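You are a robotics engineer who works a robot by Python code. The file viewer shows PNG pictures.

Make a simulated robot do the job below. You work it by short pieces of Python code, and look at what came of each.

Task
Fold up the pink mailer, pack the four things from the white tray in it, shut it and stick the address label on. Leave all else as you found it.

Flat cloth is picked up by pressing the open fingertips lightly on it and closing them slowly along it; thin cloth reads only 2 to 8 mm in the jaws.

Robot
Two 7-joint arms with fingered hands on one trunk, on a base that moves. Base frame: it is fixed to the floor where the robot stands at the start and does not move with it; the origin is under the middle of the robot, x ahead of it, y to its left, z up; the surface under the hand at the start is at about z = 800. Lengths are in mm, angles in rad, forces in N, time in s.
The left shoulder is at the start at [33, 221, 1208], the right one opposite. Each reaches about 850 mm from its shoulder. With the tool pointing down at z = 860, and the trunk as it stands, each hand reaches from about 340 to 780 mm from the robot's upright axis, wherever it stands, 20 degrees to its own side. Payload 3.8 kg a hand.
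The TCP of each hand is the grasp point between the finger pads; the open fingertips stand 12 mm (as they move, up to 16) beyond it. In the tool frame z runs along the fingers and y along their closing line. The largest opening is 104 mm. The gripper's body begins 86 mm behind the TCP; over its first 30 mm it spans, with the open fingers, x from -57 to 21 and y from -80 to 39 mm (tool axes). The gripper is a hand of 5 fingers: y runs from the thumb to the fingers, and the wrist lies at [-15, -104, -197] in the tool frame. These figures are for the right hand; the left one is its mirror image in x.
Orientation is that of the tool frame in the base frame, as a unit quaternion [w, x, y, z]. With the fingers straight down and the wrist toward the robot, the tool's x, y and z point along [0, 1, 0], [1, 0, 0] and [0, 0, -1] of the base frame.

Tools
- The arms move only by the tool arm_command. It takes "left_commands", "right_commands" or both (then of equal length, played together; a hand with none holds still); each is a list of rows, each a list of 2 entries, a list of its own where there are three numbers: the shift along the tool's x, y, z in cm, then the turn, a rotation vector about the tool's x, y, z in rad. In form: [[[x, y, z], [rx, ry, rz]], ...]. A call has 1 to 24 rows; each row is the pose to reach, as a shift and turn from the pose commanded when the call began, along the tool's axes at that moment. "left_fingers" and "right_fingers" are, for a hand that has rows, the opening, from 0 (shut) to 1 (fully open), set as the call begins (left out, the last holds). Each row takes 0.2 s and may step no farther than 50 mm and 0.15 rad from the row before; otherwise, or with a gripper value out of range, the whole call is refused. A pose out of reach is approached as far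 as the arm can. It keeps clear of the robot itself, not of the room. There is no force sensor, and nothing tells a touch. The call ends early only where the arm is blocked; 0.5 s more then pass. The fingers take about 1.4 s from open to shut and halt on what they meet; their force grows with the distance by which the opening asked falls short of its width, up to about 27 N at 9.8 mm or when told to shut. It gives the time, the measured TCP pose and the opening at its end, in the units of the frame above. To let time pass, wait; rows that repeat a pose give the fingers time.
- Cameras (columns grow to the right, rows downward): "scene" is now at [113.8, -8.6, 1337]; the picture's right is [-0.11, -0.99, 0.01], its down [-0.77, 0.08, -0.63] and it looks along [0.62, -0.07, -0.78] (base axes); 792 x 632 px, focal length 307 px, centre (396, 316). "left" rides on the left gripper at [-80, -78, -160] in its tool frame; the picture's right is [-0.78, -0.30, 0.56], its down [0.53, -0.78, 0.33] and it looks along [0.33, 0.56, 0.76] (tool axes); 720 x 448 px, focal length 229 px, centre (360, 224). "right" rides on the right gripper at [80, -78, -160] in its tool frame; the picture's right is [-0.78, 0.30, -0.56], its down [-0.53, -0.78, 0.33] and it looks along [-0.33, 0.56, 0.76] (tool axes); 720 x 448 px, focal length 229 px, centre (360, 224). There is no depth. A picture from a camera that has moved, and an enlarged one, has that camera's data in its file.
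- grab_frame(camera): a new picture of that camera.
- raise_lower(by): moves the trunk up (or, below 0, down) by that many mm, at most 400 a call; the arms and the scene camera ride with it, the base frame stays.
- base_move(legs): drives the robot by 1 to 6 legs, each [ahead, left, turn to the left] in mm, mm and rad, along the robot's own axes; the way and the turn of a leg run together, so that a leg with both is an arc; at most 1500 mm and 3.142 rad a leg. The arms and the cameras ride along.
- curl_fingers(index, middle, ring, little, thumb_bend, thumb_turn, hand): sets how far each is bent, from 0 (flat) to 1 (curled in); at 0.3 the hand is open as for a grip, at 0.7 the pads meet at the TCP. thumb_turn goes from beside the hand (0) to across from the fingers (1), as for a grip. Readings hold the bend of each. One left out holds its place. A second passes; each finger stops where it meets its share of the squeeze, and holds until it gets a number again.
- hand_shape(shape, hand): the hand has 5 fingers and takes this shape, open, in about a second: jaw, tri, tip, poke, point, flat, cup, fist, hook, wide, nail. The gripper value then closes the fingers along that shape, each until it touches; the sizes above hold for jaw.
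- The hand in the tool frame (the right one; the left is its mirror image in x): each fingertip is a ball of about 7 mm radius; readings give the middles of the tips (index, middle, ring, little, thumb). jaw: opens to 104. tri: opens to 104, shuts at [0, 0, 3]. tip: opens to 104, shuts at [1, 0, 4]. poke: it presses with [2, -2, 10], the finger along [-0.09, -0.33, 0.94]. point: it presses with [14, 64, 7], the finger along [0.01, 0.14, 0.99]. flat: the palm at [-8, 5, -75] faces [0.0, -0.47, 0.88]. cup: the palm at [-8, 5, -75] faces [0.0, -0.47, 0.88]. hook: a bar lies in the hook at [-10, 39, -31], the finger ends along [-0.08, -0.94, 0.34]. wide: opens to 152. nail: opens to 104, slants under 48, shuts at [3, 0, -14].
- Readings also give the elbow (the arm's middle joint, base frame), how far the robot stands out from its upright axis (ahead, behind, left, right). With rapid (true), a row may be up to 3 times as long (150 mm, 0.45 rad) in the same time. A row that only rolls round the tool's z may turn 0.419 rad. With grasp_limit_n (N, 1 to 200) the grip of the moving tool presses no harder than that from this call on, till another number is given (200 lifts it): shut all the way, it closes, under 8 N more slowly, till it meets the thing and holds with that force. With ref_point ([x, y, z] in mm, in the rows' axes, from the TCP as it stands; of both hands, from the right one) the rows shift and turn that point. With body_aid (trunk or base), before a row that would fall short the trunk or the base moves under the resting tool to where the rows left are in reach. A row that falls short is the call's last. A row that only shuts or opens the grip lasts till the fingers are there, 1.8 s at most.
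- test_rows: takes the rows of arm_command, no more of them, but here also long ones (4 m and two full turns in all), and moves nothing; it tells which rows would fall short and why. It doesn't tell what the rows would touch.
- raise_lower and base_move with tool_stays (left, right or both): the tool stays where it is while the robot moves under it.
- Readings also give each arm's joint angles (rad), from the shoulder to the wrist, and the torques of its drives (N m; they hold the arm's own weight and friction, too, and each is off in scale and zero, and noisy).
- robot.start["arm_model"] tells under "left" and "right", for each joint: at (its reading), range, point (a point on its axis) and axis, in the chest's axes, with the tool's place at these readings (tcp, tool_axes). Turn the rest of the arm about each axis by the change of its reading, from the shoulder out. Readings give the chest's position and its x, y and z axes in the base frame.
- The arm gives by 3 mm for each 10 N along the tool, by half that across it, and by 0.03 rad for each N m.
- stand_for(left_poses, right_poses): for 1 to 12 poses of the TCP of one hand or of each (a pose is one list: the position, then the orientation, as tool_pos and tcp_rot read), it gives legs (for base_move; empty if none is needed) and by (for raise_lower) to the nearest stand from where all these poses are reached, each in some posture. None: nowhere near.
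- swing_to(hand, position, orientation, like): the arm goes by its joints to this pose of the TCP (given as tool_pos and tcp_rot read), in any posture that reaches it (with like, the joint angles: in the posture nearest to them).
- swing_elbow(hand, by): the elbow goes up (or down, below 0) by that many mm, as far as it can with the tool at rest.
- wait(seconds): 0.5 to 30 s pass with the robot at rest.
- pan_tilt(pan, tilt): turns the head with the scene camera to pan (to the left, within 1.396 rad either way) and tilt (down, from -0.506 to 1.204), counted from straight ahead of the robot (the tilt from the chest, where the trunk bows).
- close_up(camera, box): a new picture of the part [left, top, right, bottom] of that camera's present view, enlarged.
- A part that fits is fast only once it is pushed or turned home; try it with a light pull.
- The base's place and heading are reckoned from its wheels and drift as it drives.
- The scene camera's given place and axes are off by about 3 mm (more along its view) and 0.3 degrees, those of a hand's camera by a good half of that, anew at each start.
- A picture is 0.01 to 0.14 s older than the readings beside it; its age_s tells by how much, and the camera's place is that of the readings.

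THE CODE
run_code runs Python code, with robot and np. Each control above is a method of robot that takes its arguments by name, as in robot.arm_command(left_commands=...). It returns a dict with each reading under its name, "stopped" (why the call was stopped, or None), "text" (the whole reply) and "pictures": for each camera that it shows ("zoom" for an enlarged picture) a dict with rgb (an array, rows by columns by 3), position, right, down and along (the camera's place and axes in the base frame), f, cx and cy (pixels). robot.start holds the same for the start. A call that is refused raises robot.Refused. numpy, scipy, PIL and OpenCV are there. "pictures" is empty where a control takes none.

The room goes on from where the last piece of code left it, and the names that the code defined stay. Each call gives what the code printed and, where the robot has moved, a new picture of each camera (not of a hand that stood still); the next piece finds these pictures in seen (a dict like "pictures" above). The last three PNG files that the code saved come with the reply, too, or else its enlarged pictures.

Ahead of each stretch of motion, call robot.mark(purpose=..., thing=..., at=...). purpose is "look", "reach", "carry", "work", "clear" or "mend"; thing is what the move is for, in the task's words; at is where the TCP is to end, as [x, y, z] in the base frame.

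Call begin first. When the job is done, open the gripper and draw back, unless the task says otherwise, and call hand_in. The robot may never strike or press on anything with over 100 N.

Request:
begin()

```text
The code runs in /workdir/runs/start0.
time_s: 0.0
left_tool_pos: [446.7, 129.9, 1018.9]
left_tcp_rot: [0.0, 0.706, 0.708, 0.0]
left_gripper_width: 103.8
left_shape: jaw
left_bend: [0.3, 0.3, 0.3, 0.3, 0.3, 0.97]
left_fingertips: [[-6.0, 57.8, 3.2], [11.0, 59.2, 4.6], [28.2, 60.9, 0.6], [42.6, 56.9, -19.6], [0.1, -58.7, 2.9]]
left_joint angles: [0.501, 0.178, -0.326, 2.269, 0.101, -1.997, 0.401]
left_joint torques: [12.9, -0.89, 1.43, 5.19, -0.34, 0.47, 0.02]
left_elbow: [180.2, 263.8, 955.8]
right_tool_pos: [483.6, -173.8, 1042.8]
right_tcp_rot: [0.0, 0.707, 0.707, 0.0]
right_gripper_width: 103.7
right_shape: jaw
right_bend: [0.3, 0.3, 0.3, 0.3, 0.3, 0.97]
right_fingertips: [[6.4, 58.0, 2.3], [-11.1, 59.5, 4.1], [-28.2, 58.6, -0.2], [-43.2, 57.1, -18.7], [0.0, -59.7, 1.4]]
right_joint angles: [0.616, 0.234, -0.204, 2.149, 0.225, -1.981, 0.323]
right_joint torques: [9.25, 0.76, 2.2, 4.04, -0.12, 0.42, -0.03]
right_elbow: [203.2, -283.5, 978.3]
trunk travel left (down, up): [-283.0, 174.0]
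robot x, y, heading: [-1.0, -1.4, -0.001]
stands out: [560.0, 316.0, 325.0, 343.0]
chest position: [-5.7, 0.5, 1211.5]
chest axes: [[0.9967, 0.0, -0.0807], [0.0, 1.0, 0.0], [0.0807, 0.0, 0.9967]]
head pan, tilt: [-0.106, 0.81]
at 0 s; pictures: scene, right, left
```

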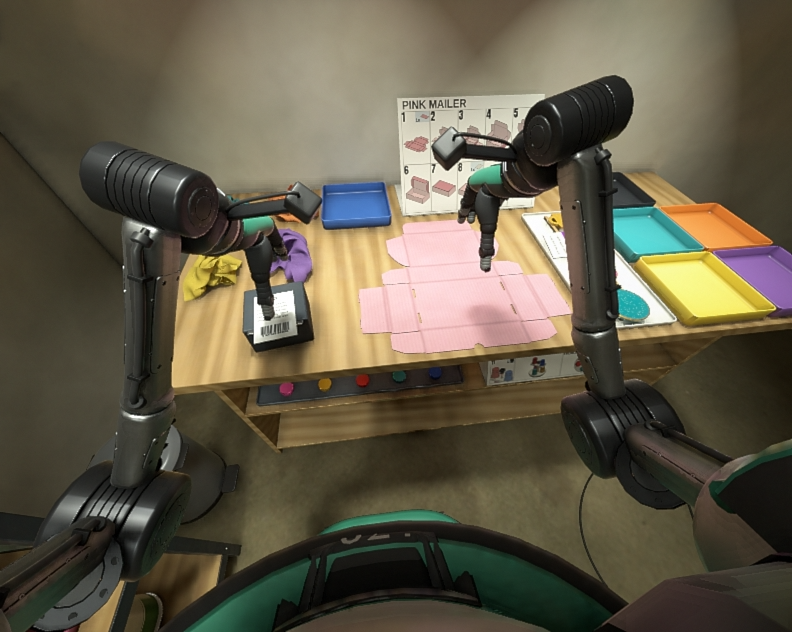

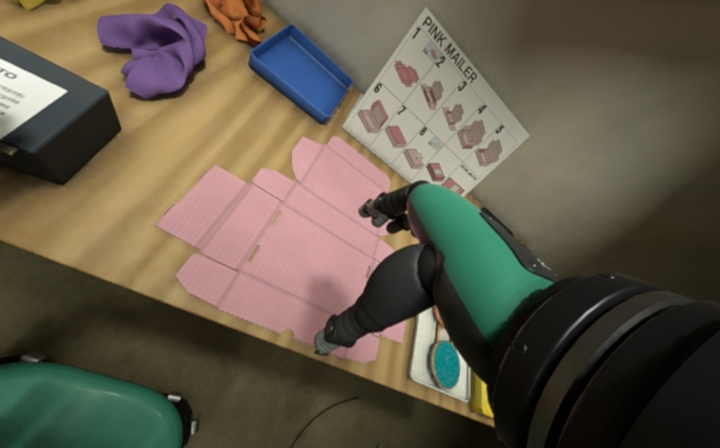

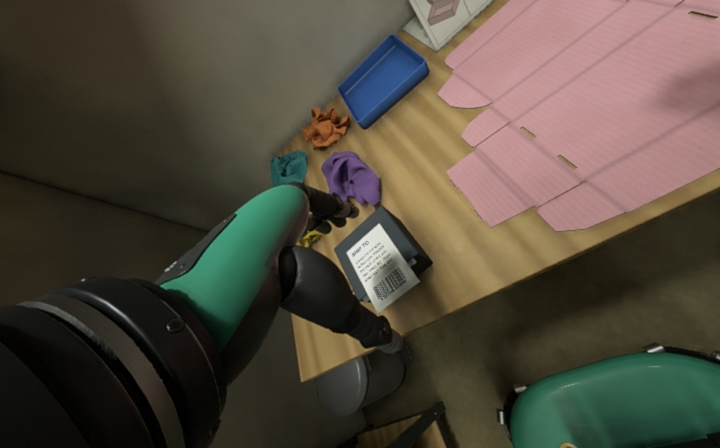

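```python
import numpy as np, cv2
from PIL import Image
print(robot.start.keys())
print(robot.start['arm_model'])
def save(p,name):
    Image.fromarray(p['rgb']).save(name)
r=robot.close_up(camera='right',box=[330,0,540,200]); save(r['pictures']['zoom'],'z1.png'); print(r['text'])
r=robot.close_up(camera='scene',box=[390,85,555,220]); save(r['pictures']['zoom'],'z2.png')
r=robot.close_up(camera='scene',box=[345,205,585,365]); save(r['pictures']['zoom'],'z3.png')
print({k:(v if k!='rgb' else v.shape) for k,v in r['pictures']['zoom'].items()})
```

```text
dict_keys(['stopped', 'text', 'time_s', 'left_tool_pos', 'left_tcp_rot', 'left_gripper_width', 'left_shape', 'left_bend', 'left_fingertips', 'left_joint angles', 'left_joint torques', 'left_elbow', 'right_tool_pos', 'right_tcp_rot', 'right_gripper_width', 'right_shape', 'right_bend', 'right_fingertips', 'right_joint angles', 'right_joint torques', 'right_elbow', 'trunk travel left (down, up)', 'robot x, y, heading', 'stands out', 'chest position', 'chest axes', 'head pan, tilt', 'pictures', 'arm_model'])
{'left': {'at': [0.50126, 0.17767, -0.32638, 2.26963, 0.10071, -1.99666, 0.40073], 'range': [[-1.15192, 2.96706], [-0.40143, 2.56563], [-2.56563, 2.56563], [0.03491, 2.51327], [-2.86234, 2.86234], [-2.00713, 2.00713], [-3.00197, 3.00197]], 'point': [[39.7, 152.1, 0.2], [39.7, 221.1, 0.2], [81.2, 236.6, -75.4], [203.3, 263.4, -239.8], [267.3, 224.1, -160.8], [345.9, 144.9, 32.3], [382.4, 144.9, -8.8]], 'axis': [[0.0, -1.0, 0.0], [0.8769, 0.0, 0.4807], [-0.4731, -0.1767, 0.8631], [-0.2006, -0.9323, -0.3009], [-0.3525, 0.3552, -0.8658], [-0.2915, -0.9208, -0.2591], [-0.6643, 0.0, 0.7475]], 'slides': [False, False, False, False, False, False, False], 'tcp': [465.9, 129.9, -155.9], 'tool_axes': [[0.0, 1.0, 0.0001], [0.9967, 0.0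, 0.0806], [0.0806, 0.0001, -0.9967]]}, 'right': {'at': [0.6168, 0.23475, -0.20368, 2.14763, 0.22445, -1.9806, 0.32376], 'range': [[-1.15192, 2.96706], [-0.40143, 2.56563], [-2.56563, 2.56563], [0.03491, 2.51327], [-2.86234, 2.86234], [-2.00713, 2.00713], [-3.00197, 3.00197]], 'point': [[39.7, -152.1, 0.2], [39.7, -221.1, 0.2], [89.0, -241.5, -69.3], [228.5, -283.2, -215.8], [296.2, -255.1, -135.0], [382.2, -190.1, 60.2], [418.7, -190.1, 19.1]], 'axis': [[0.0, -1.0, 0.0], [-0.8156, 0.0, -0.5786], [0.5627, -0.2325, -0.7933], [0.0333, -0.9525, 0.3028], [0.3854, 0.2918, 0.8754], [0.2378, -0.9481, 0.2113], [0.6642, 0.0, -0.7475]], 'slides': [False, False, False, False, False, False, False], 'tcp': [502.2, -175.1, -128.0], 'tool_axes': [[0.0, 1.0, 0.0], [0.9967, 0.0, 0.0806], [0.0806, 0.0, -0.9967]]}}
2.24 times; it has an f, cx and cy of its own
{'position': array([ 113.8,   -8.6, 1337. ]), 'right': array([-0.1058, -0.9944,  0.0086]), 'down': array([-0.7737,  0.0769, -0.6289]), 'along': array([ 0.6247, -0.0731, -0.7774]), 'f': 1012.9, 'cx': 168.3, 'cy': 418.3, 'age_s': 0.086, 'rgb': (632, 792, 3)}
at 0 s; pictures: z1.png, z2.png, z3.png
```

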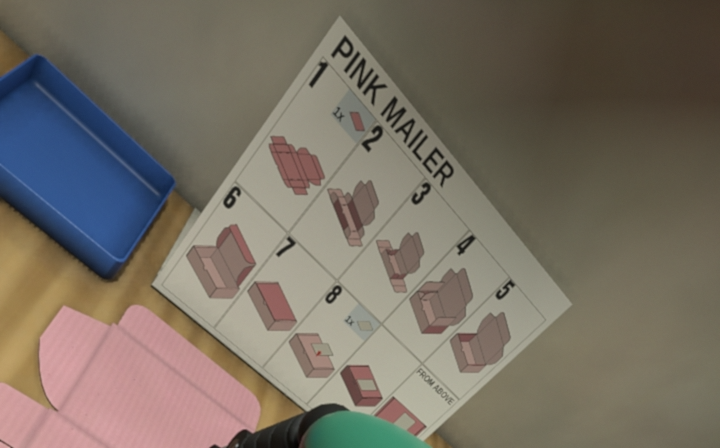

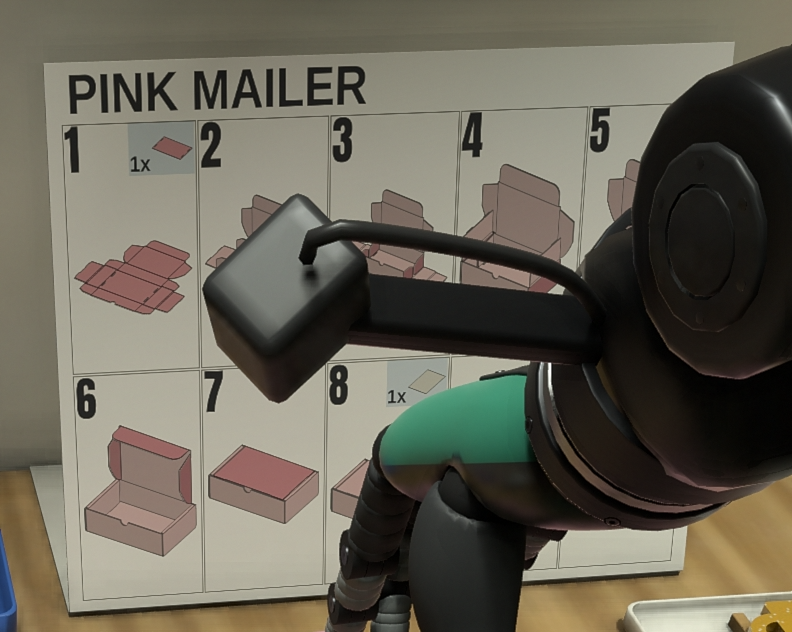

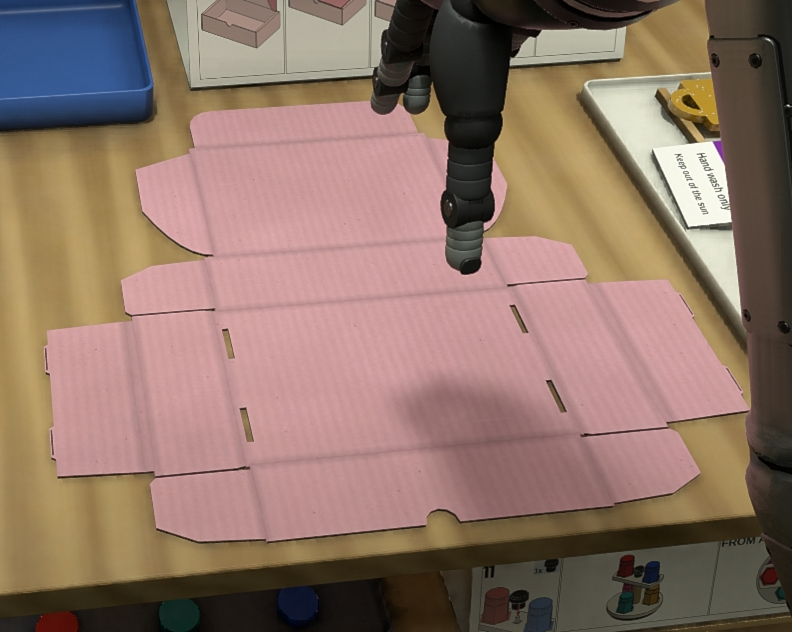

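```python
r=robot.close_up(camera='right',box=[385,40,475,130]); save(r['pictures']['zoom'],'z1.png'); print(r['text'])
r=robot.close_up(camera='right',box=[430,95,520,185]); save(r['pictures']['zoom'],'z2.png')
r=robot.close_up(camera='right',box=[380,120,480,210]); save(r['pictures']['zoom'],'z3.png')
```

```text
4.98 times; it has an f, cx and cy of its own
at 0 s; pictures: z1.png, z2.png, z3.png
```

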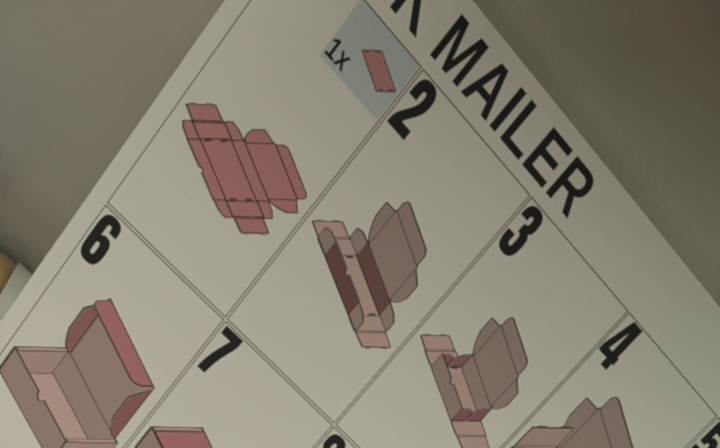

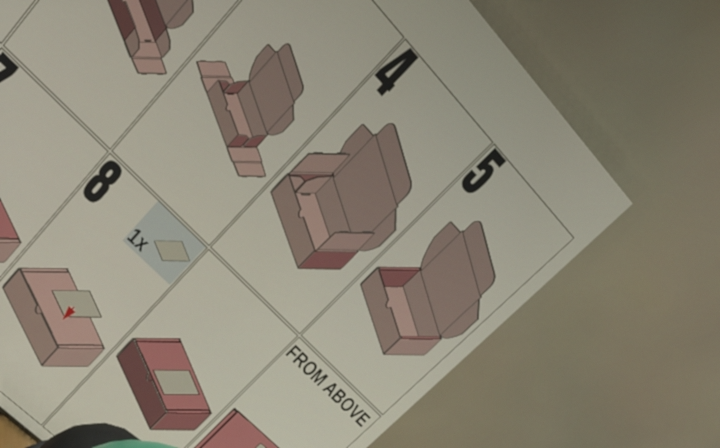

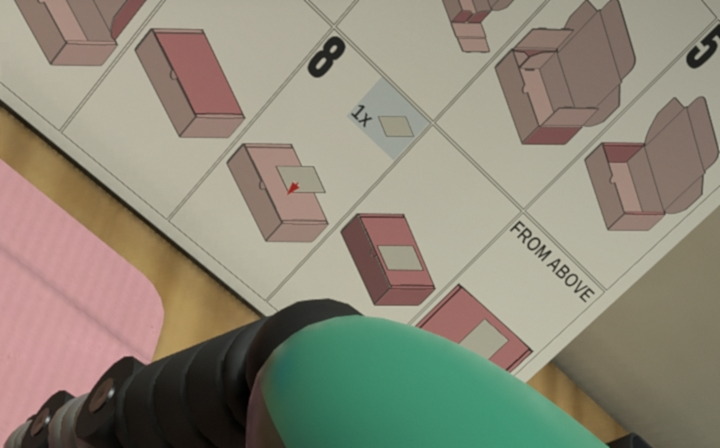

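```python
r=robot.close_up(camera='scene',box=[225,265,335,360]); save(r['pictures']['zoom'],'z1.png'); print(r['text'])
r=robot.close_up(camera='left',box=[320,195,450,325]); save(r['pictures']['zoom'],'z2.png')
r=robot.close_up(camera='scene',box=[510,195,690,340]); save(r['pictures']['zoom'],'z3.png')
```

```text
6.65 times; it has an f, cx and cy of its own
at 0 s; pictures: z1.png, z2.png, z3.png
```

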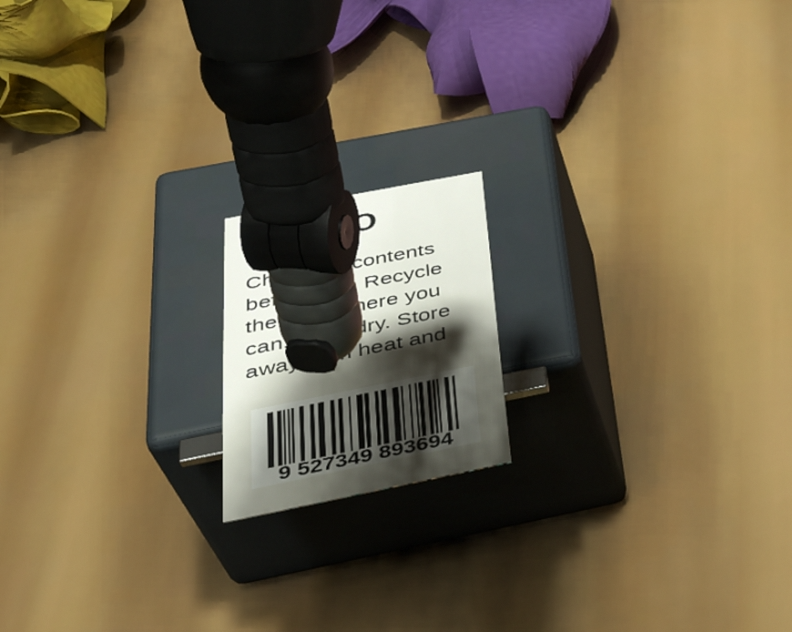

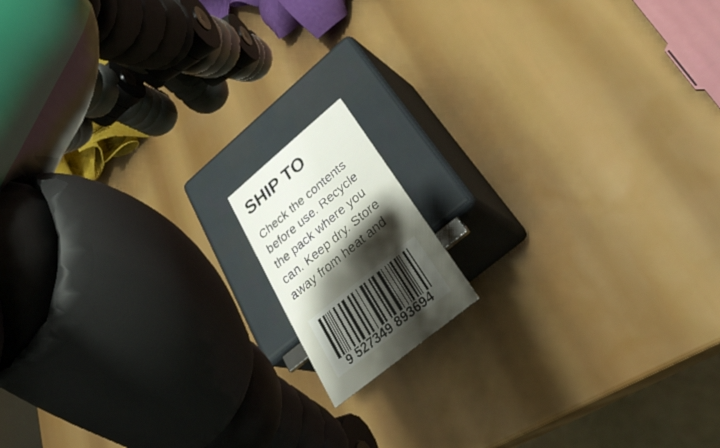

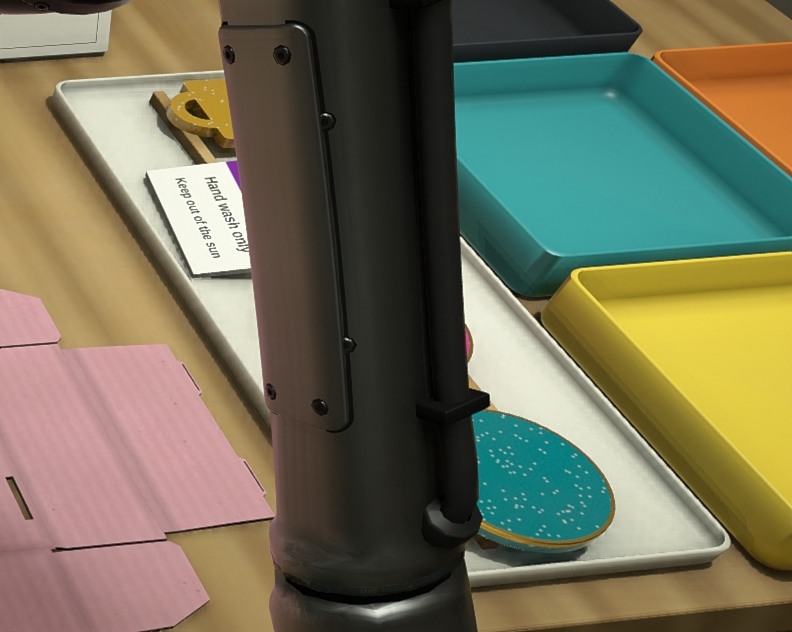

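```python
from scipy.spatial.transform import Rotation as Rot
def ray(p,u,v):
    d=np.array(p['along'])+np.array(p['right'])*(u-p['cx'])/p['f']+np.array(p['down'])*(v-p['cy'])/p['f']
    return np.array(p['position'],float),d/np.linalg.norm(d)
def onz(p,u,v,z):
    o,d=ray(p,u,v); return o+d*(z-o[2])/d[2]
def proj(p,X):
    X=np.asarray(X,float)-np.array(p['position'])
    a=X@np.array(p['along'])
    return np.stack([p['cx']+p['f']*(X@np.array(p['right']))/a,p['cy']+p['f']*(X@np.array(p['down']))/a],-1)
def tri(*obs):
    A=np.zeros((3,3));b=np.zeros(3);rs=[]
    for p,u,v in obs:
        o,d=ray(p,u,v);M=np.eye(3)-np.outer(d,d);A+=M;b+=M@o;rs.append((o,M))
    X=np.linalg.solve(A,b)
    return X,[round(float(np.linalg.norm(M@(X-o))),1) for o,M in rs]
def topview(p,z,x0,x1,y0,y1,s=2,grid=50):
    # image: up = +x, left = +y
    xs=np.arange(x1,x0,-1/s); ys=np.arange(y1,y0,-1/s)
    XX,YY=np.meshgrid(xs,ys,indexing='ij')
    uv=proj(p,np.stack([XX,YY,np.full_like(XX,z)],-1)).astype(np.float32)
    im=cv2.remap(p['rgb'],uv[...,0]-0.5,uv[...,1]-0.5,cv2.INTER_CUBIC)
    im=np.ascontiguousarray(im)
    if grid:
        for x in range(int(np.ceil(x0/grid))*grid,int(x1),grid):
            r_=int(round((x1-x)*s)); cv2.line(im,(0,r_),(10,r_),(255,255,0),1); cv2.putText(im,str(x),(12,r_+4),0,0.4,(255,255,0),1)
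            for y in range(int(np.ceil(y0/grid))*grid,int(y1),grid):
                c_=int(round((y1-y)*s)); cv2.drawMarker(im,(c_,r_),(0,255,255),cv2.MARKER_CROSS,5,1)
        for y in range(int(np.ceil(y0/grid))*grid,int(y1),grid):
            c_=int(round((y1-y)*s)); cv2.line(im,(c_,0),(c_,10),(255,255,0),1); cv2.putText(im,str(y),(c_-12,22),0,0.4,(255,255,0),1)
    return im
def zoom(cam,box):
    return robot.close_up(camera=cam,box=[int(b) for b in box])['pictures']['zoom']
S0=zoom('scene',[345,205,585,365]); R0=zoom('right',[150,125,420,375]); L0=zoom('left',[420,0,720,245])
Image.fromarray(topview(S0,802,380,830,-420,100)).save('t1.png')
Image.fromarray(topview(R0,802,380,830,-420,100)).save('t2.png')
Image.fromarray(topview(L0,802,380,830,-420,100)).save('t3.png')
```

```text
at 0 s; pictures: t1.png, t2.png, t3.png
```

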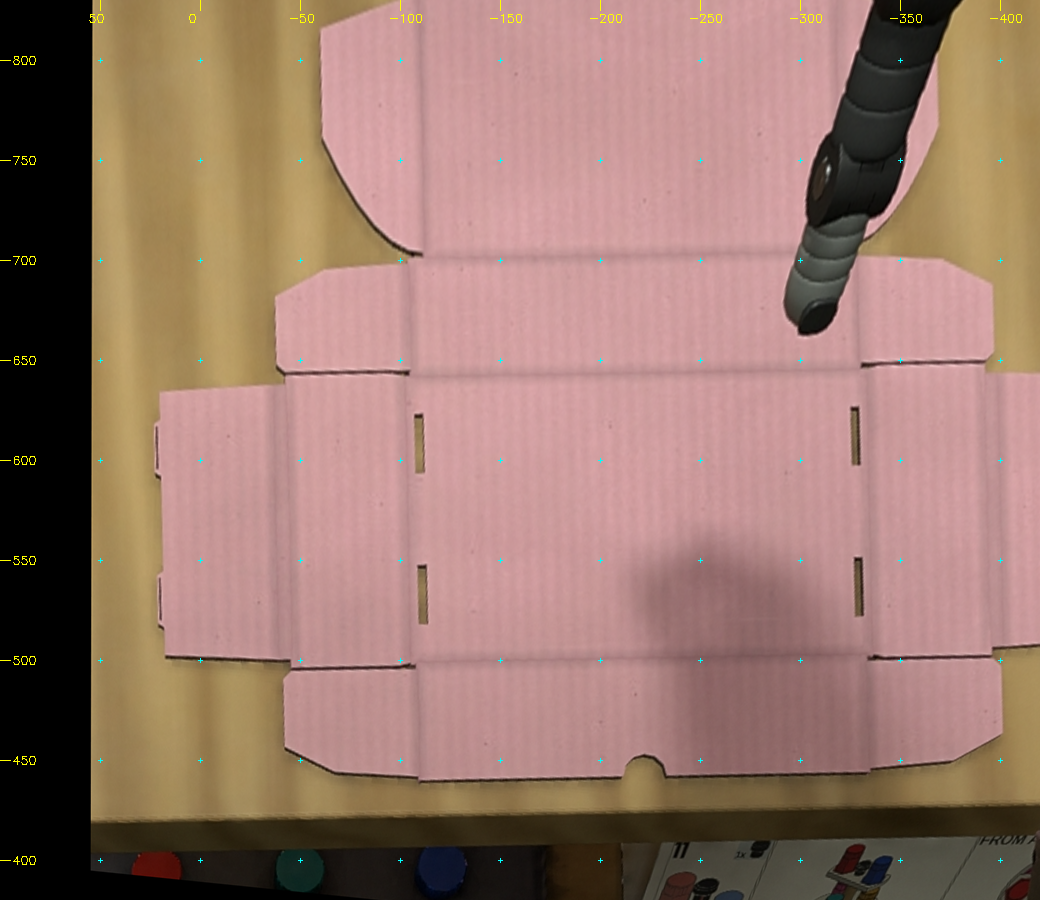

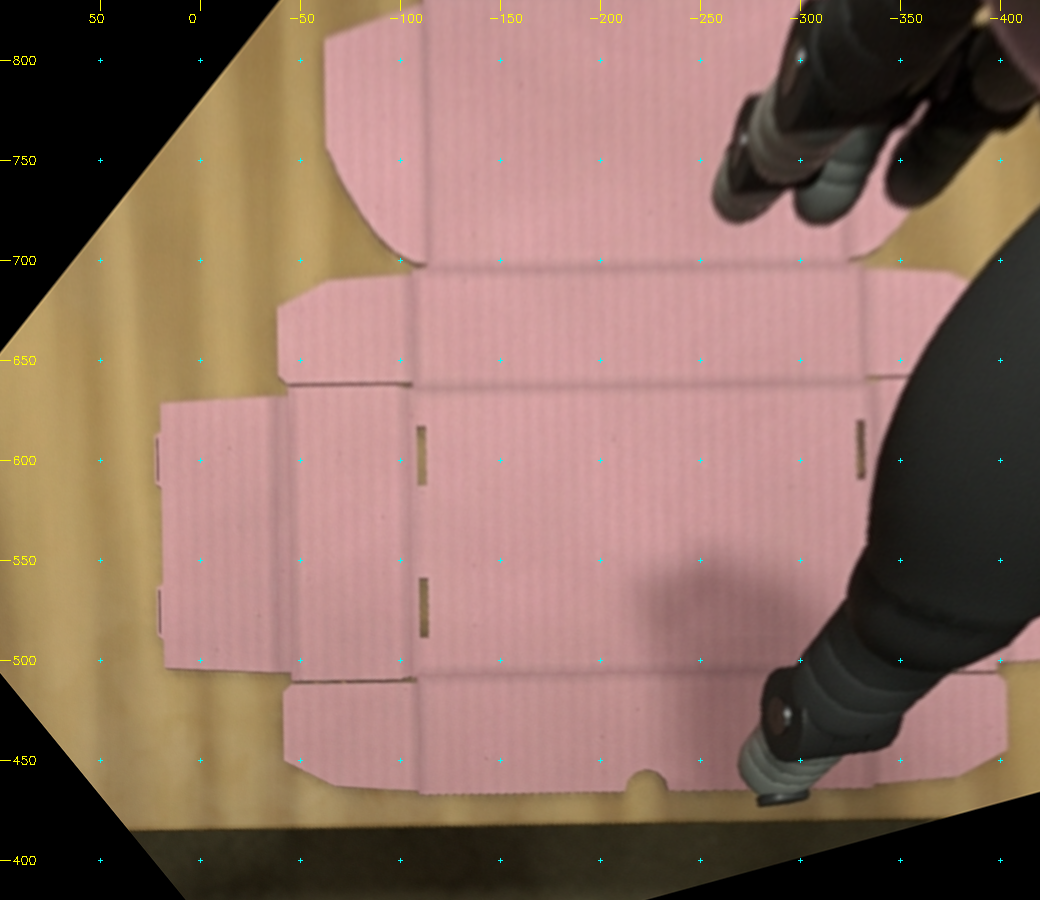

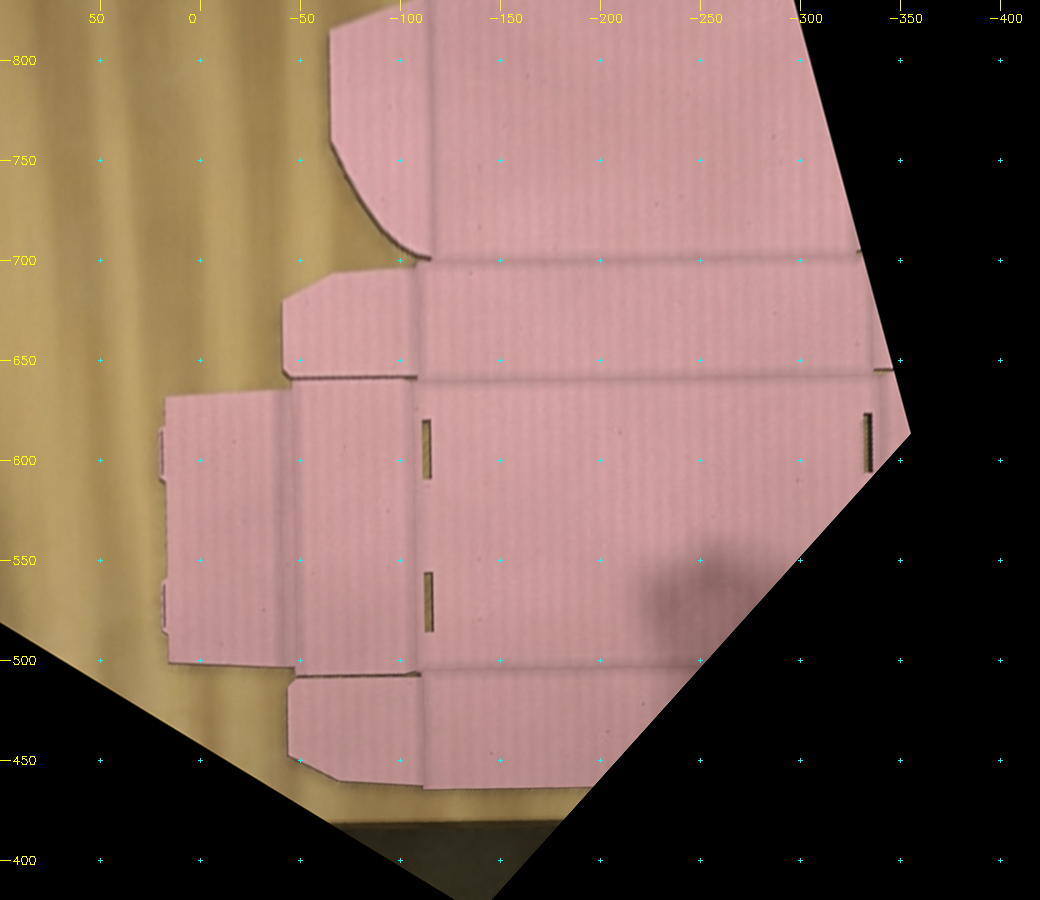

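```python
S00=robot.start['pictures']['scene'];R00=robot.start['pictures']['right'];L00=robot.start['pictures']['left']
for k in ['scene','right','left']:
    p=robot.start['pictures'][k]; print(k,{kk:v for kk,v in p.items() if kk!='rgb'})
S1=zoom('scene',[225,170,705,400])
Image.fromarray(topview(S1,802,380,1050,-750,400,s=1.2)).save('t1.png')
z=zoom('scene',[350,270,450,360]); save(z,'z1.png')
z=zoom('left',[430,110,600,240]); save(z,'z2.png')
```

```text
scene {'position': array([ 113.8,   -8.6, 1337. ]), 'right': array([-0.1058, -0.9944,  0.0086]), 'down': array([-0.7737,  0.0769, -0.6289]), 'along': array([ 0.6247, -0.0731, -0.7774]), 'f': 306.9, 'cx': 396.0, 'cy': 316.0, 'age_s': 0.086}
right {'position': array([ 406. ,  -95.7, 1205. ]), 'right': array([ 0.2966, -0.7765,  0.5559]), 'down': array([-0.7779, -0.5342, -0.3312]), 'along': array([ 0.5541, -0.3341, -0.7624]), 'f': 228.8, 'cx': 360.0, 'cy': 224.0, 'age_s': 0.087}
left {'position': array([ 369.3,   50.5, 1180. ]), 'right': array([-0.2969, -0.7755, -0.5572]), 'down': array([-0.7768,  0.5355, -0.3313]), 'along': array([ 0.5554,  0.3345, -0.7614]), 'f': 228.8, 'cx': 360.0, 'cy': 224.0, 'age_s': 0.108}
at 0 s; pictures: t1.png, z1.png, z2.png
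```

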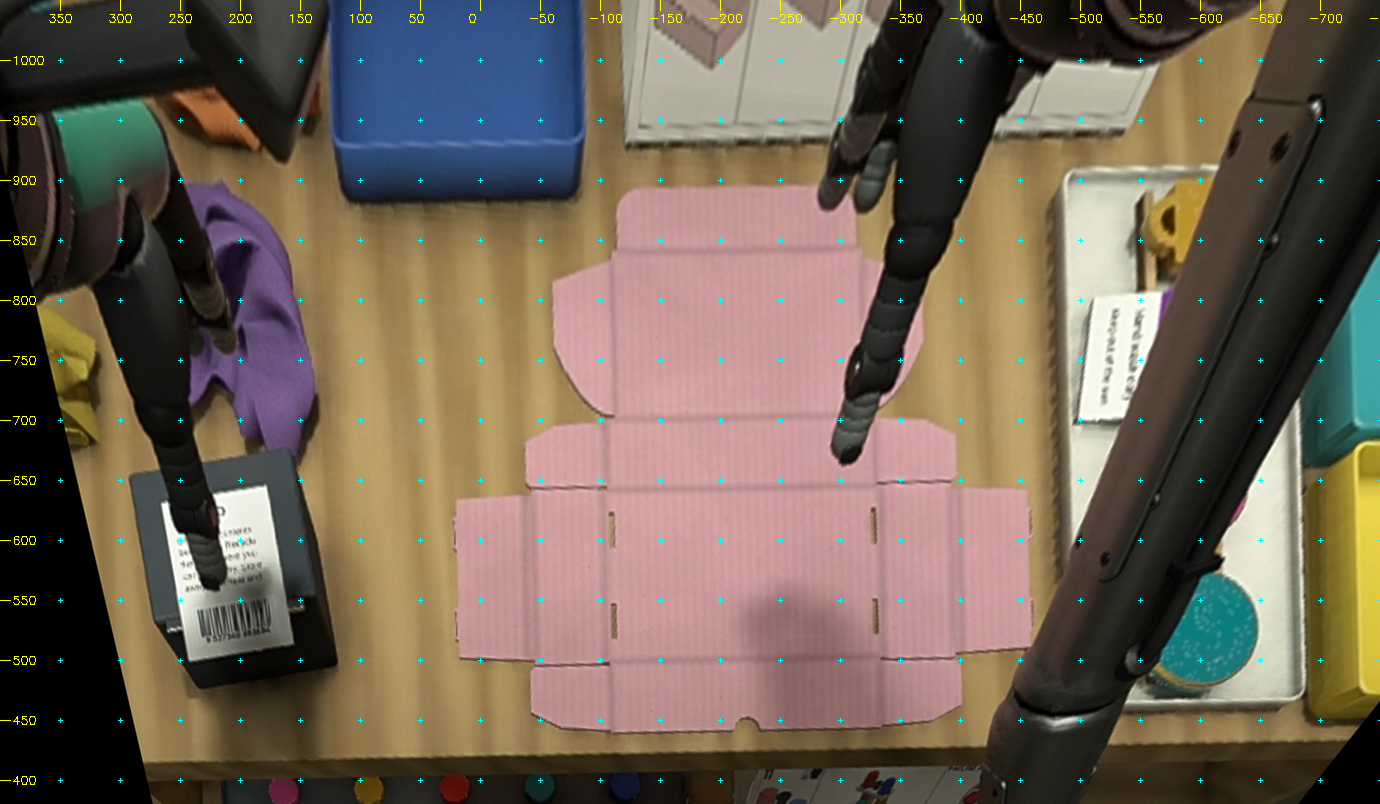

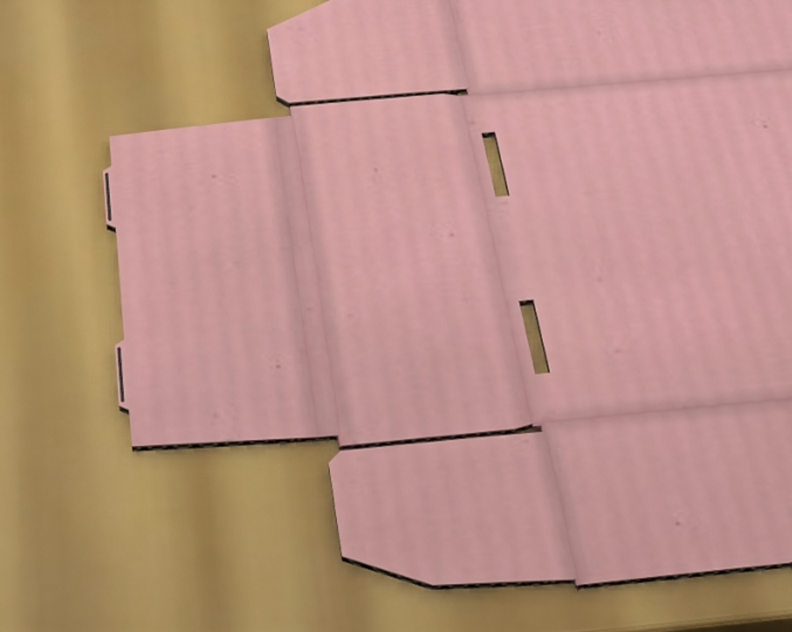

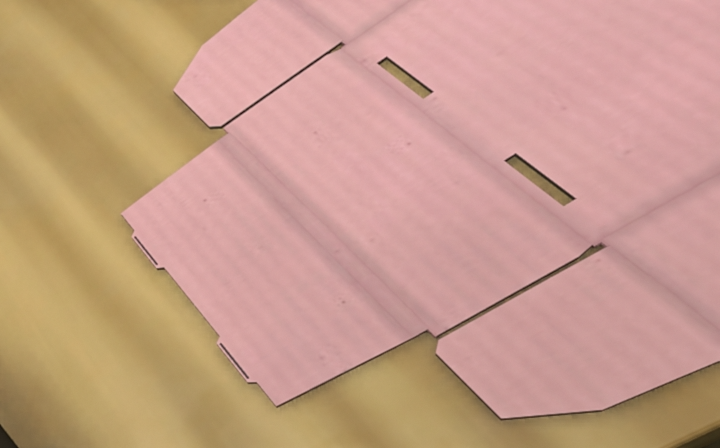

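```python
SA=zoom('scene',[350,255,450,360]); RA=zoom('right',[150,150,310,320]); LA=zoom('left',[435,85,615,240])
for n,p in zip('123',[SA,RA,LA]):
    Image.fromarray(topview(p,802,420,720,-150,40,s=3,grid=20)).save(f't{n}.png')
```

```text
at 0 s; pictures: t1.png, t2.png, t3.png
```

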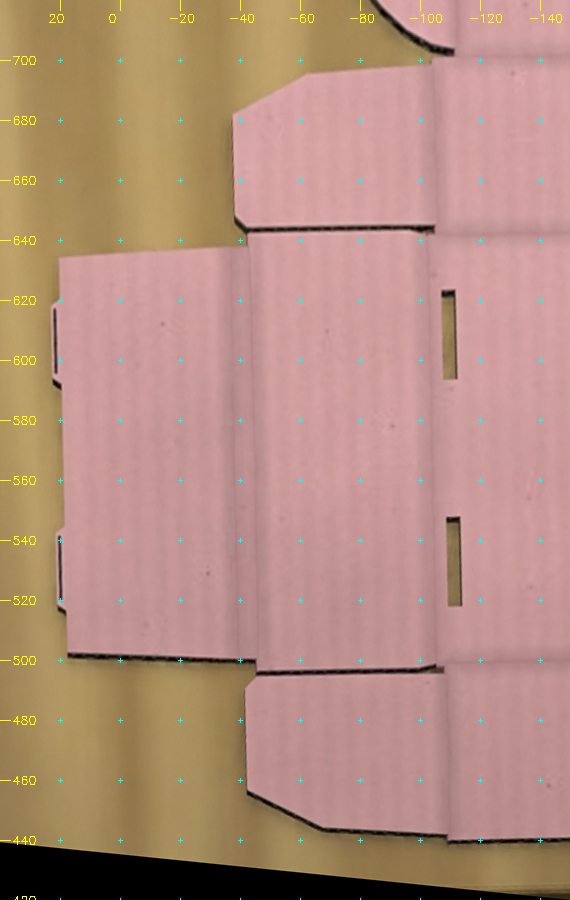

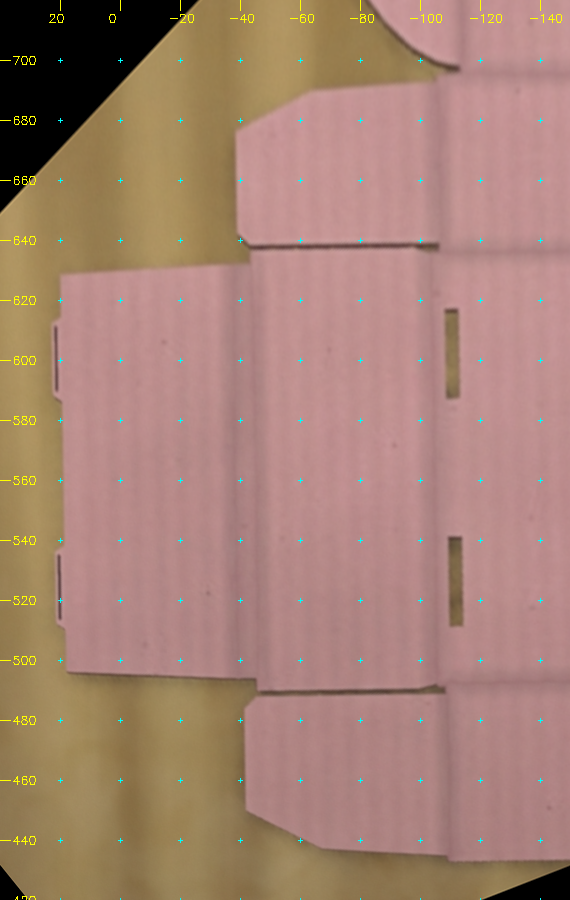

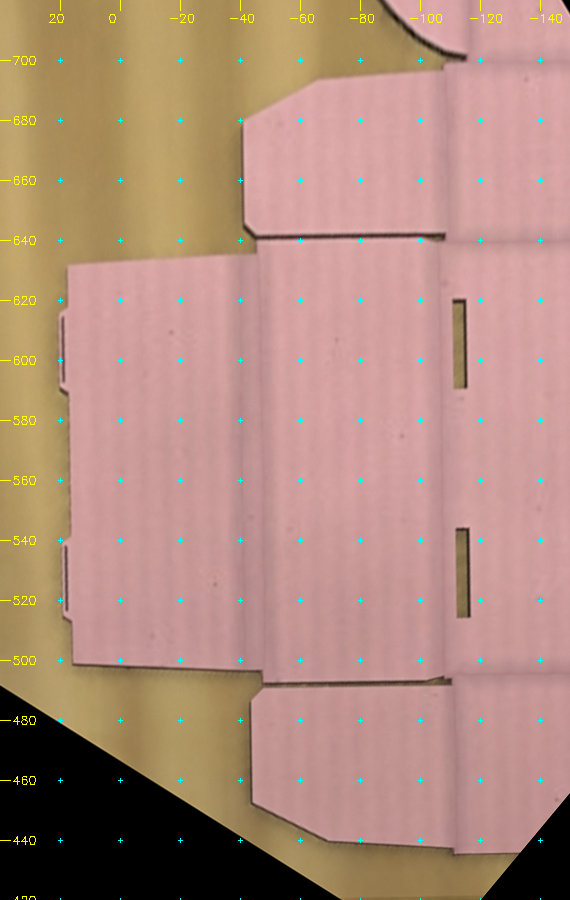

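```python
z=zoom('right',[295,305,375,365]); save(z,'z1.png')
z=zoom('right',[345,180,425,240]); save(z,'z2.png')
z=zoom('scene',[440,180,520,280]); save(z,'z3.png')
print([m for m in dir(robot) if not m.startswith('_')])
```

```text
['Refused', 'start']
at 0 s; pictures: z1.png, z2.png, z3.png
```

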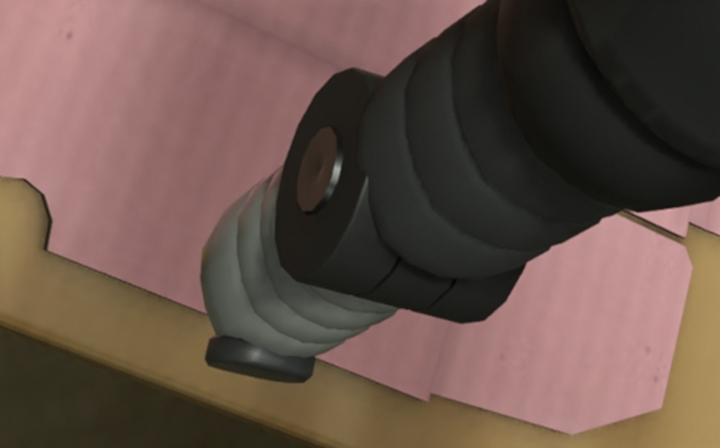

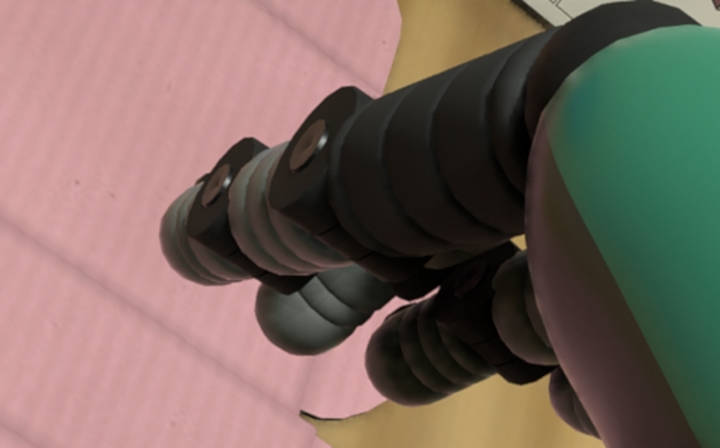

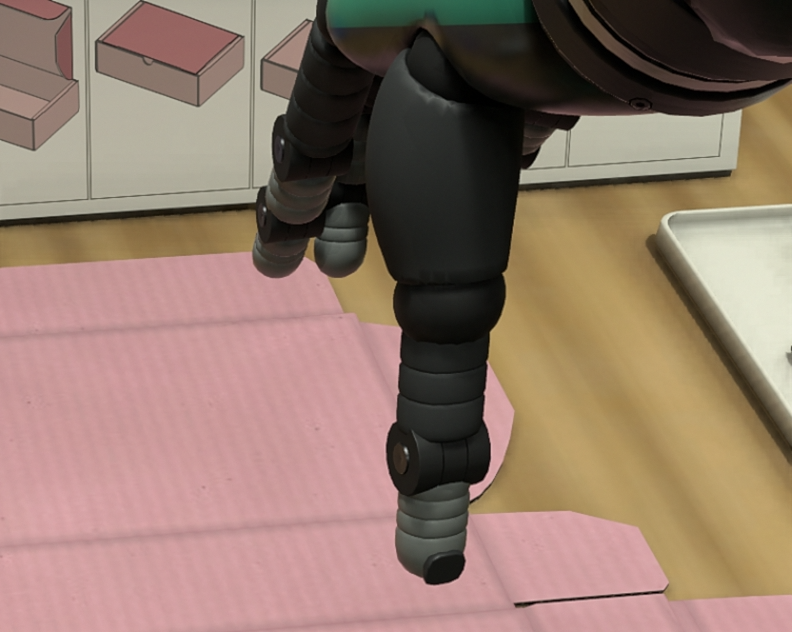

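```python
def qR(q): return Rot.from_quat([q[1],q[2],q[3],q[0]]).as_matrix()
def Rq(R):
    x,y,z,w=Rot.from_matrix(R).as_quat(); return [float(w),float(x),float(y),float(z)]
st=dict(robot.start)
def pose(h,r=None):
    r=r or st
    return np.array(r[h+'_tool_pos'],float),qR(r[h+'_tcp_rot'])
def totool(h,X,r=None):
    p,R=pose(h,r); return R.T@(np.asarray(X)-p)
Zt=zoom('right',[295,305,375,365]); Zi=zoom('right',[345,180,425,240]); Zs=zoom('scene',[440,180,520,280])
for name,o in dict(thumbIPpin=((Zt,318,168),(Zs,401,458)),thumbnail=((Zt,260,360),(Zs,444,566)),idxPIPpin=((Zi,308,147),(Zs,283,152)),idxDIPpin=((Zi,216,184),(Zs,263,211)),idxtip=((Zi,208,235),(Zs,277,253)),midtip=((Zi,305,312),(Zs,340,251))).items():
    X,e=tri(*o); print(name,totool('right',X).round(1),e)
tips=np.array(st['right_fingertips']); p,R=pose('right')
W=p+tips@R.T
print(proj(Zs,W).round(0)); print(proj(Zi,W).round(0)); print(proj(Zt,W).round(0))
Z=zoom('scene',[420,70,640,290]); save(Z,'z1.png')
Z=zoom('scene',[70,130,330,330]); save(Z,'z2.png')
```

```text
thumbIPpin [ 13.3 -55.1 -25.8] [0.4, 0.4]
thumbnail [  2.6 -67.8  -5.3] [0.4, 0.4]
idxPIPpin [ 19.3  38.1 -42.4] [0.5, 0.5]
idxDIPpin [ 19.3  43.4 -23.2] [0.7, 0.7]
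idxtip [10.7 50.8 -5.9] [0.9, 0.9]
midtip [-5.1 48.7 -7.1] [0.9, 0.9]
[[284. 263.]
 [347. 262.]
 [414. 246.]
 [490. 183.]
 [439. 562.]]
[[ 207.  232.]
 [ 302.  300.]
 [ 413.  361.]
 [ 587.  386.]
 [ -92. 1200.]]
[[ 581. -701.]
 [ 675. -634.]
 [ 786. -572.]
 [ 960. -547.]
 [ 281.  266.]]
at 0 s; pictures: z1.png, z2.png
```

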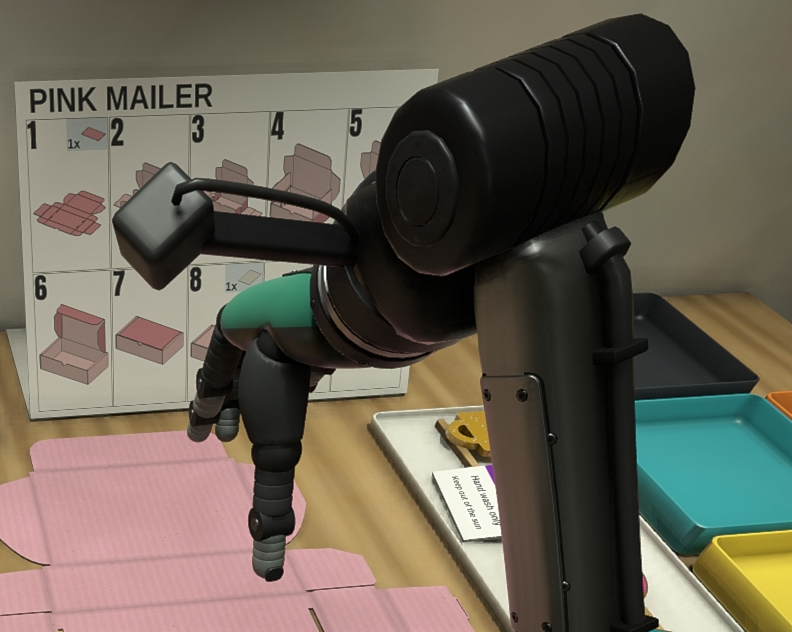

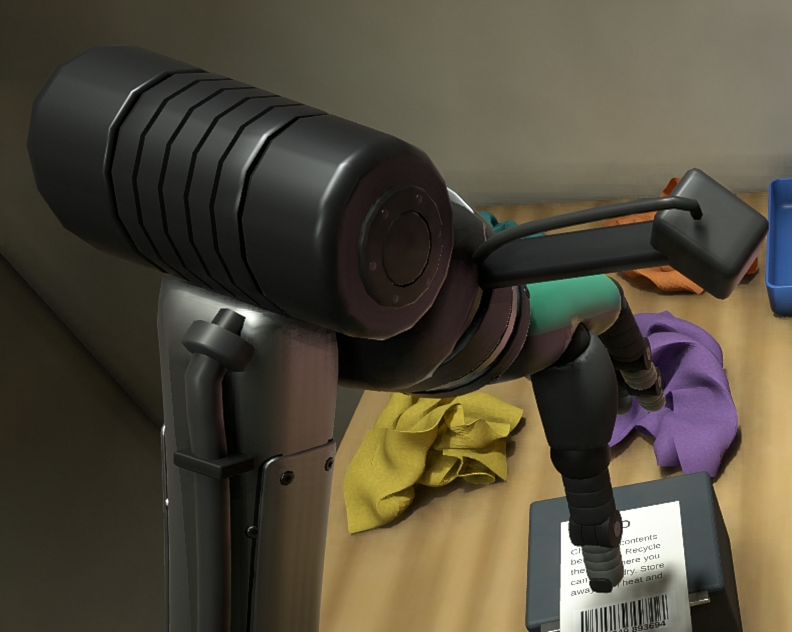

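```python
CAL={'scene':(-7.5/1940,-11/1940),'right':(0,0),'left':(0,0)}
def cal(p,cam):
    q=dict(p); q['cx']=p['cx']+CAL[cam][0]*p['f']; q['cy']=p['cy']+CAL[cam][1]*p['f']; return q
Zs_=cal(Zs,'scene')
for name,o in dict(thumbIPpin=((Zt,318,168),(Zs_,401,458)),thumbnail=((Zt,260,360),(Zs_,444,566)),idxPIPpin=((Zi,308,147),(Zs_,283,152)),idxDIPpin=((Zi,216,184),(Zs_,263,211)),idxtip=((Zi,208,235),(Zs_,277,253)),midtip=((Zi,305,312),(Zs_,340,251))).items():
    X,e=tri(*o); print(name,totool('right',X).round(1),e)
AM=robot.start['arm_model']
def fk(h,q,full=False):
    m=AM[h]; R=np.eye(3); t=np.zeros(3); pts=[];axs=[]
    for i in range(7):
        a=np.array(m['axis'][i]);a=a/np.linalg.norm(a);p=np.array(m['point'][i])
        pts.append(R@p+t);axs.append(R@a)
        Ri=Rot.from_rotvec(a*(q[i]-m['at'][i])).as_matrix()
        t=R@(p-Ri@p)+t; R=R@Ri
    P=R@np.array(m['tcp'])+t; RR=R@np.array(m['tool_axes']).T
    return (P,RR,np.array(pts),np.array(axs)) if full else (P,RR)
def chest(r=None):
    r=r or st
    return np.array(r['chest position'],float),np.array(r['chest axes']).T
for h in ['left','right']:
    P,RR=fk(h,st[h+'_joint angles']); c,C=chest(); print(h,(C@P+c).round(1),st[h+'_tool_pos'])
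# robot base front, table edge
print(onz(S00,400,510,300),onz(R00,190,420,300),tri((L00,505,410),(S00,330,525)))
print('table edge',onz(cal(S00,'scene'),300,372,800),onz(cal(S00,'scene'),650,333,800))
```

```text
thumbIPpin [ 11.  -54.5 -21.9] [0.0, 0.0]
thumbnail [  0.3 -67.6  -1.5] [0.0, 0.0]
idxPIPpin [ 14.5  46.1 -34.2] [0.1, 0.1]
idxDIPpin [ 15.1  50.4 -15.2] [0.1, 0.1]
idxtip [ 6.2 57.8  2.5] [0.2, 0.2]
midtip [-10.2  55.8   1.4] [0.4, 0.4]
left [ 446.1  130.6 1018.2] [446.7, 129.9, 1018.9]
right [ 484.1 -174.1 1043.3] [483.6, -173.8, 1042.8]
[232.29415376 -41.65627097 300.        ] [ 199.67814298 -228.90726295  300.        ] (array([213.99245577, 176.90696427, 385.05600205]), [33.2, 33.2])
table edge [419.73840667 139.98561409 800.        ] [ 438.85049665 -603.10404457  800.        ]
at 0 s; pictures: none, as the robot has not moved
```

```python
robot.mark(purpose='look',thing='floor to the right of the robot',at=[483.6,-173.8,1042.8])
r=robot.pan_tilt(pan=-0.9,tilt=1.1); print(r['text'])
```

```text
time_s: 1.5
left_tool_pos: [446.7, 129.9, 1018.9]
left_tcp_rot: [0.0, 0.706, 0.708, 0.0]
left_gripper_width: 103.8
left_shape: jaw
left_bend: [0.3, 0.3, 0.3, 0.3, 0.3, 0.97]
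left_fingertips: [[-6.0, 57.8, 3.2], [11.0, 59.2, 4.6], [28.2, 60.9, 0.6], [42.6, 56.9, -19.6], [0.1, -58.7, 2.9]]
left_joint angles: [0.501, 0.178, -0.326, 2.269, 0.101, -1.997, 0.401]
left_joint torques: [12.88, -1.01, 1.37, 5.28, -0.35, 0.5, 0.05]
left_elbow: [180.2, 263.8, 955.8]
right_tool_pos: [483.6, -173.8, 1042.8]
right_tcp_rot: [0.0, 0.707, 0.707, 0.0]
right_gripper_width: 103.7
right_shape: jaw
right_bend: [0.3, 0.3, 0.3, 0.3, 0.3, 0.97]
right_fingertips: [[6.4, 58.0, 2.3], [-11.1, 59.5, 4.1], [-28.2, 58.6, -0.2], [-43.2, 57.1, -18.7], [0.0, -59.7, 1.4]]
right_joint angles: [0.616, 0.234, -0.204, 2.149, 0.225, -1.981, 0.323]
right_joint torques: [9.09, 0.76, 2.28, 4.04, -0.12, 0.44, -0.02]
right_elbow: [203.2, -283.5, 978.3]
trunk travel left (down, up): [-283.0, 174.0]
robot x, y, heading: [-1.0, -1.4, -0.001]
stands out: [560.0, 316.0, 325.0, 343.0]
chest position: [-5.7, 0.5, 1211.5]
chest axes: [[0.9967, 0.0, -0.0807], [0.0, 1.0, 0.0], [0.0807, 0.0, 0.9967]]
head pan, tilt: [-0.899, 1.098]
at 2 s; pictures: scene
```

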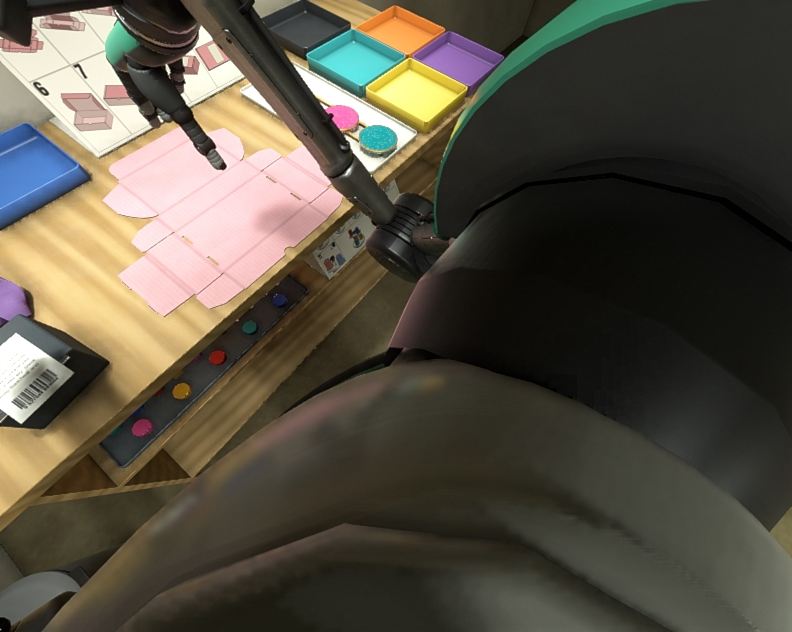

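```python
T_a=cal(zoom('scene',[310,80,430,175]),'scene')
robot.mark(purpose='reach',thing='pink mailer',at=[483.6,-374,1042.8])
r=robot.pan_tilt(pan=0.0,tilt=0.8)
r=robot.base_move(legs=[[0,-200,0]]); print(r['text']); st=r
```

```text
time_s: 5.5
left_tool_pos: [445.7, -69.8, 1018.1]
left_tcp_rot: [0.0, 0.706, 0.708, 0.0]
left_gripper_width: 103.8
left_shape: jaw
left_bend: [0.3, 0.3, 0.3, 0.3, 0.3, 0.97]
left_fingertips: [[-6.0, 57.8, 3.2], [11.0, 59.2, 4.6], [28.2, 60.9, 0.6], [42.6, 56.9, -19.6], [0.1, -58.7, 2.9]]
left_joint angles: [0.501, 0.178, -0.326, 2.269, 0.101, -1.997, 0.401]
left_joint torques: [13.12, -1.33, 1.19, 5.25, -0.27, 0.53, 0.04]
left_elbow: [175.8, 62.4, 956.2]
right_tool_pos: [484.2, -375.6, 1043.4]
right_tcp_rot: [0.0, 0.706, 0.708, 0.0]
right_gripper_width: 103.7
right_shape: jaw
right_bend: [0.3, 0.3, 0.3, 0.3, 0.3, 0.97]
right_fingertips: [[6.4, 58.0, 2.3], [-11.1, 59.5, 4.1], [-28.2, 58.6, -0.2], [-43.2, 57.1, -18.7], [0.0, -59.7, 1.4]]
right_joint angles: [0.616, 0.234, -0.204, 2.149, 0.225, -1.981, 0.323]
right_joint torques: [9.14, 0.83, 2.25, 4.08, -0.17, 0.4, -0.02]
right_elbow: [206.0, -485.7, 978.7]
trunk travel left (down, up): [-283.0, 174.0]
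robot x, y, heading: [2.6, -202.2, 0.0]
stands out: [560.0, 316.0, 325.0, 343.0]
chest position: [-6.0, -200.6, 1211.7]
chest axes: [[0.9967, 0.0012, -0.0807], [-0.0012, 1.0, -0.0007], [0.0807, 0.0008, 0.9967]]
head pan, tilt: [0.0, 0.799]
at 6 s; pictures: scene, right, left, 030_zoom.png
```

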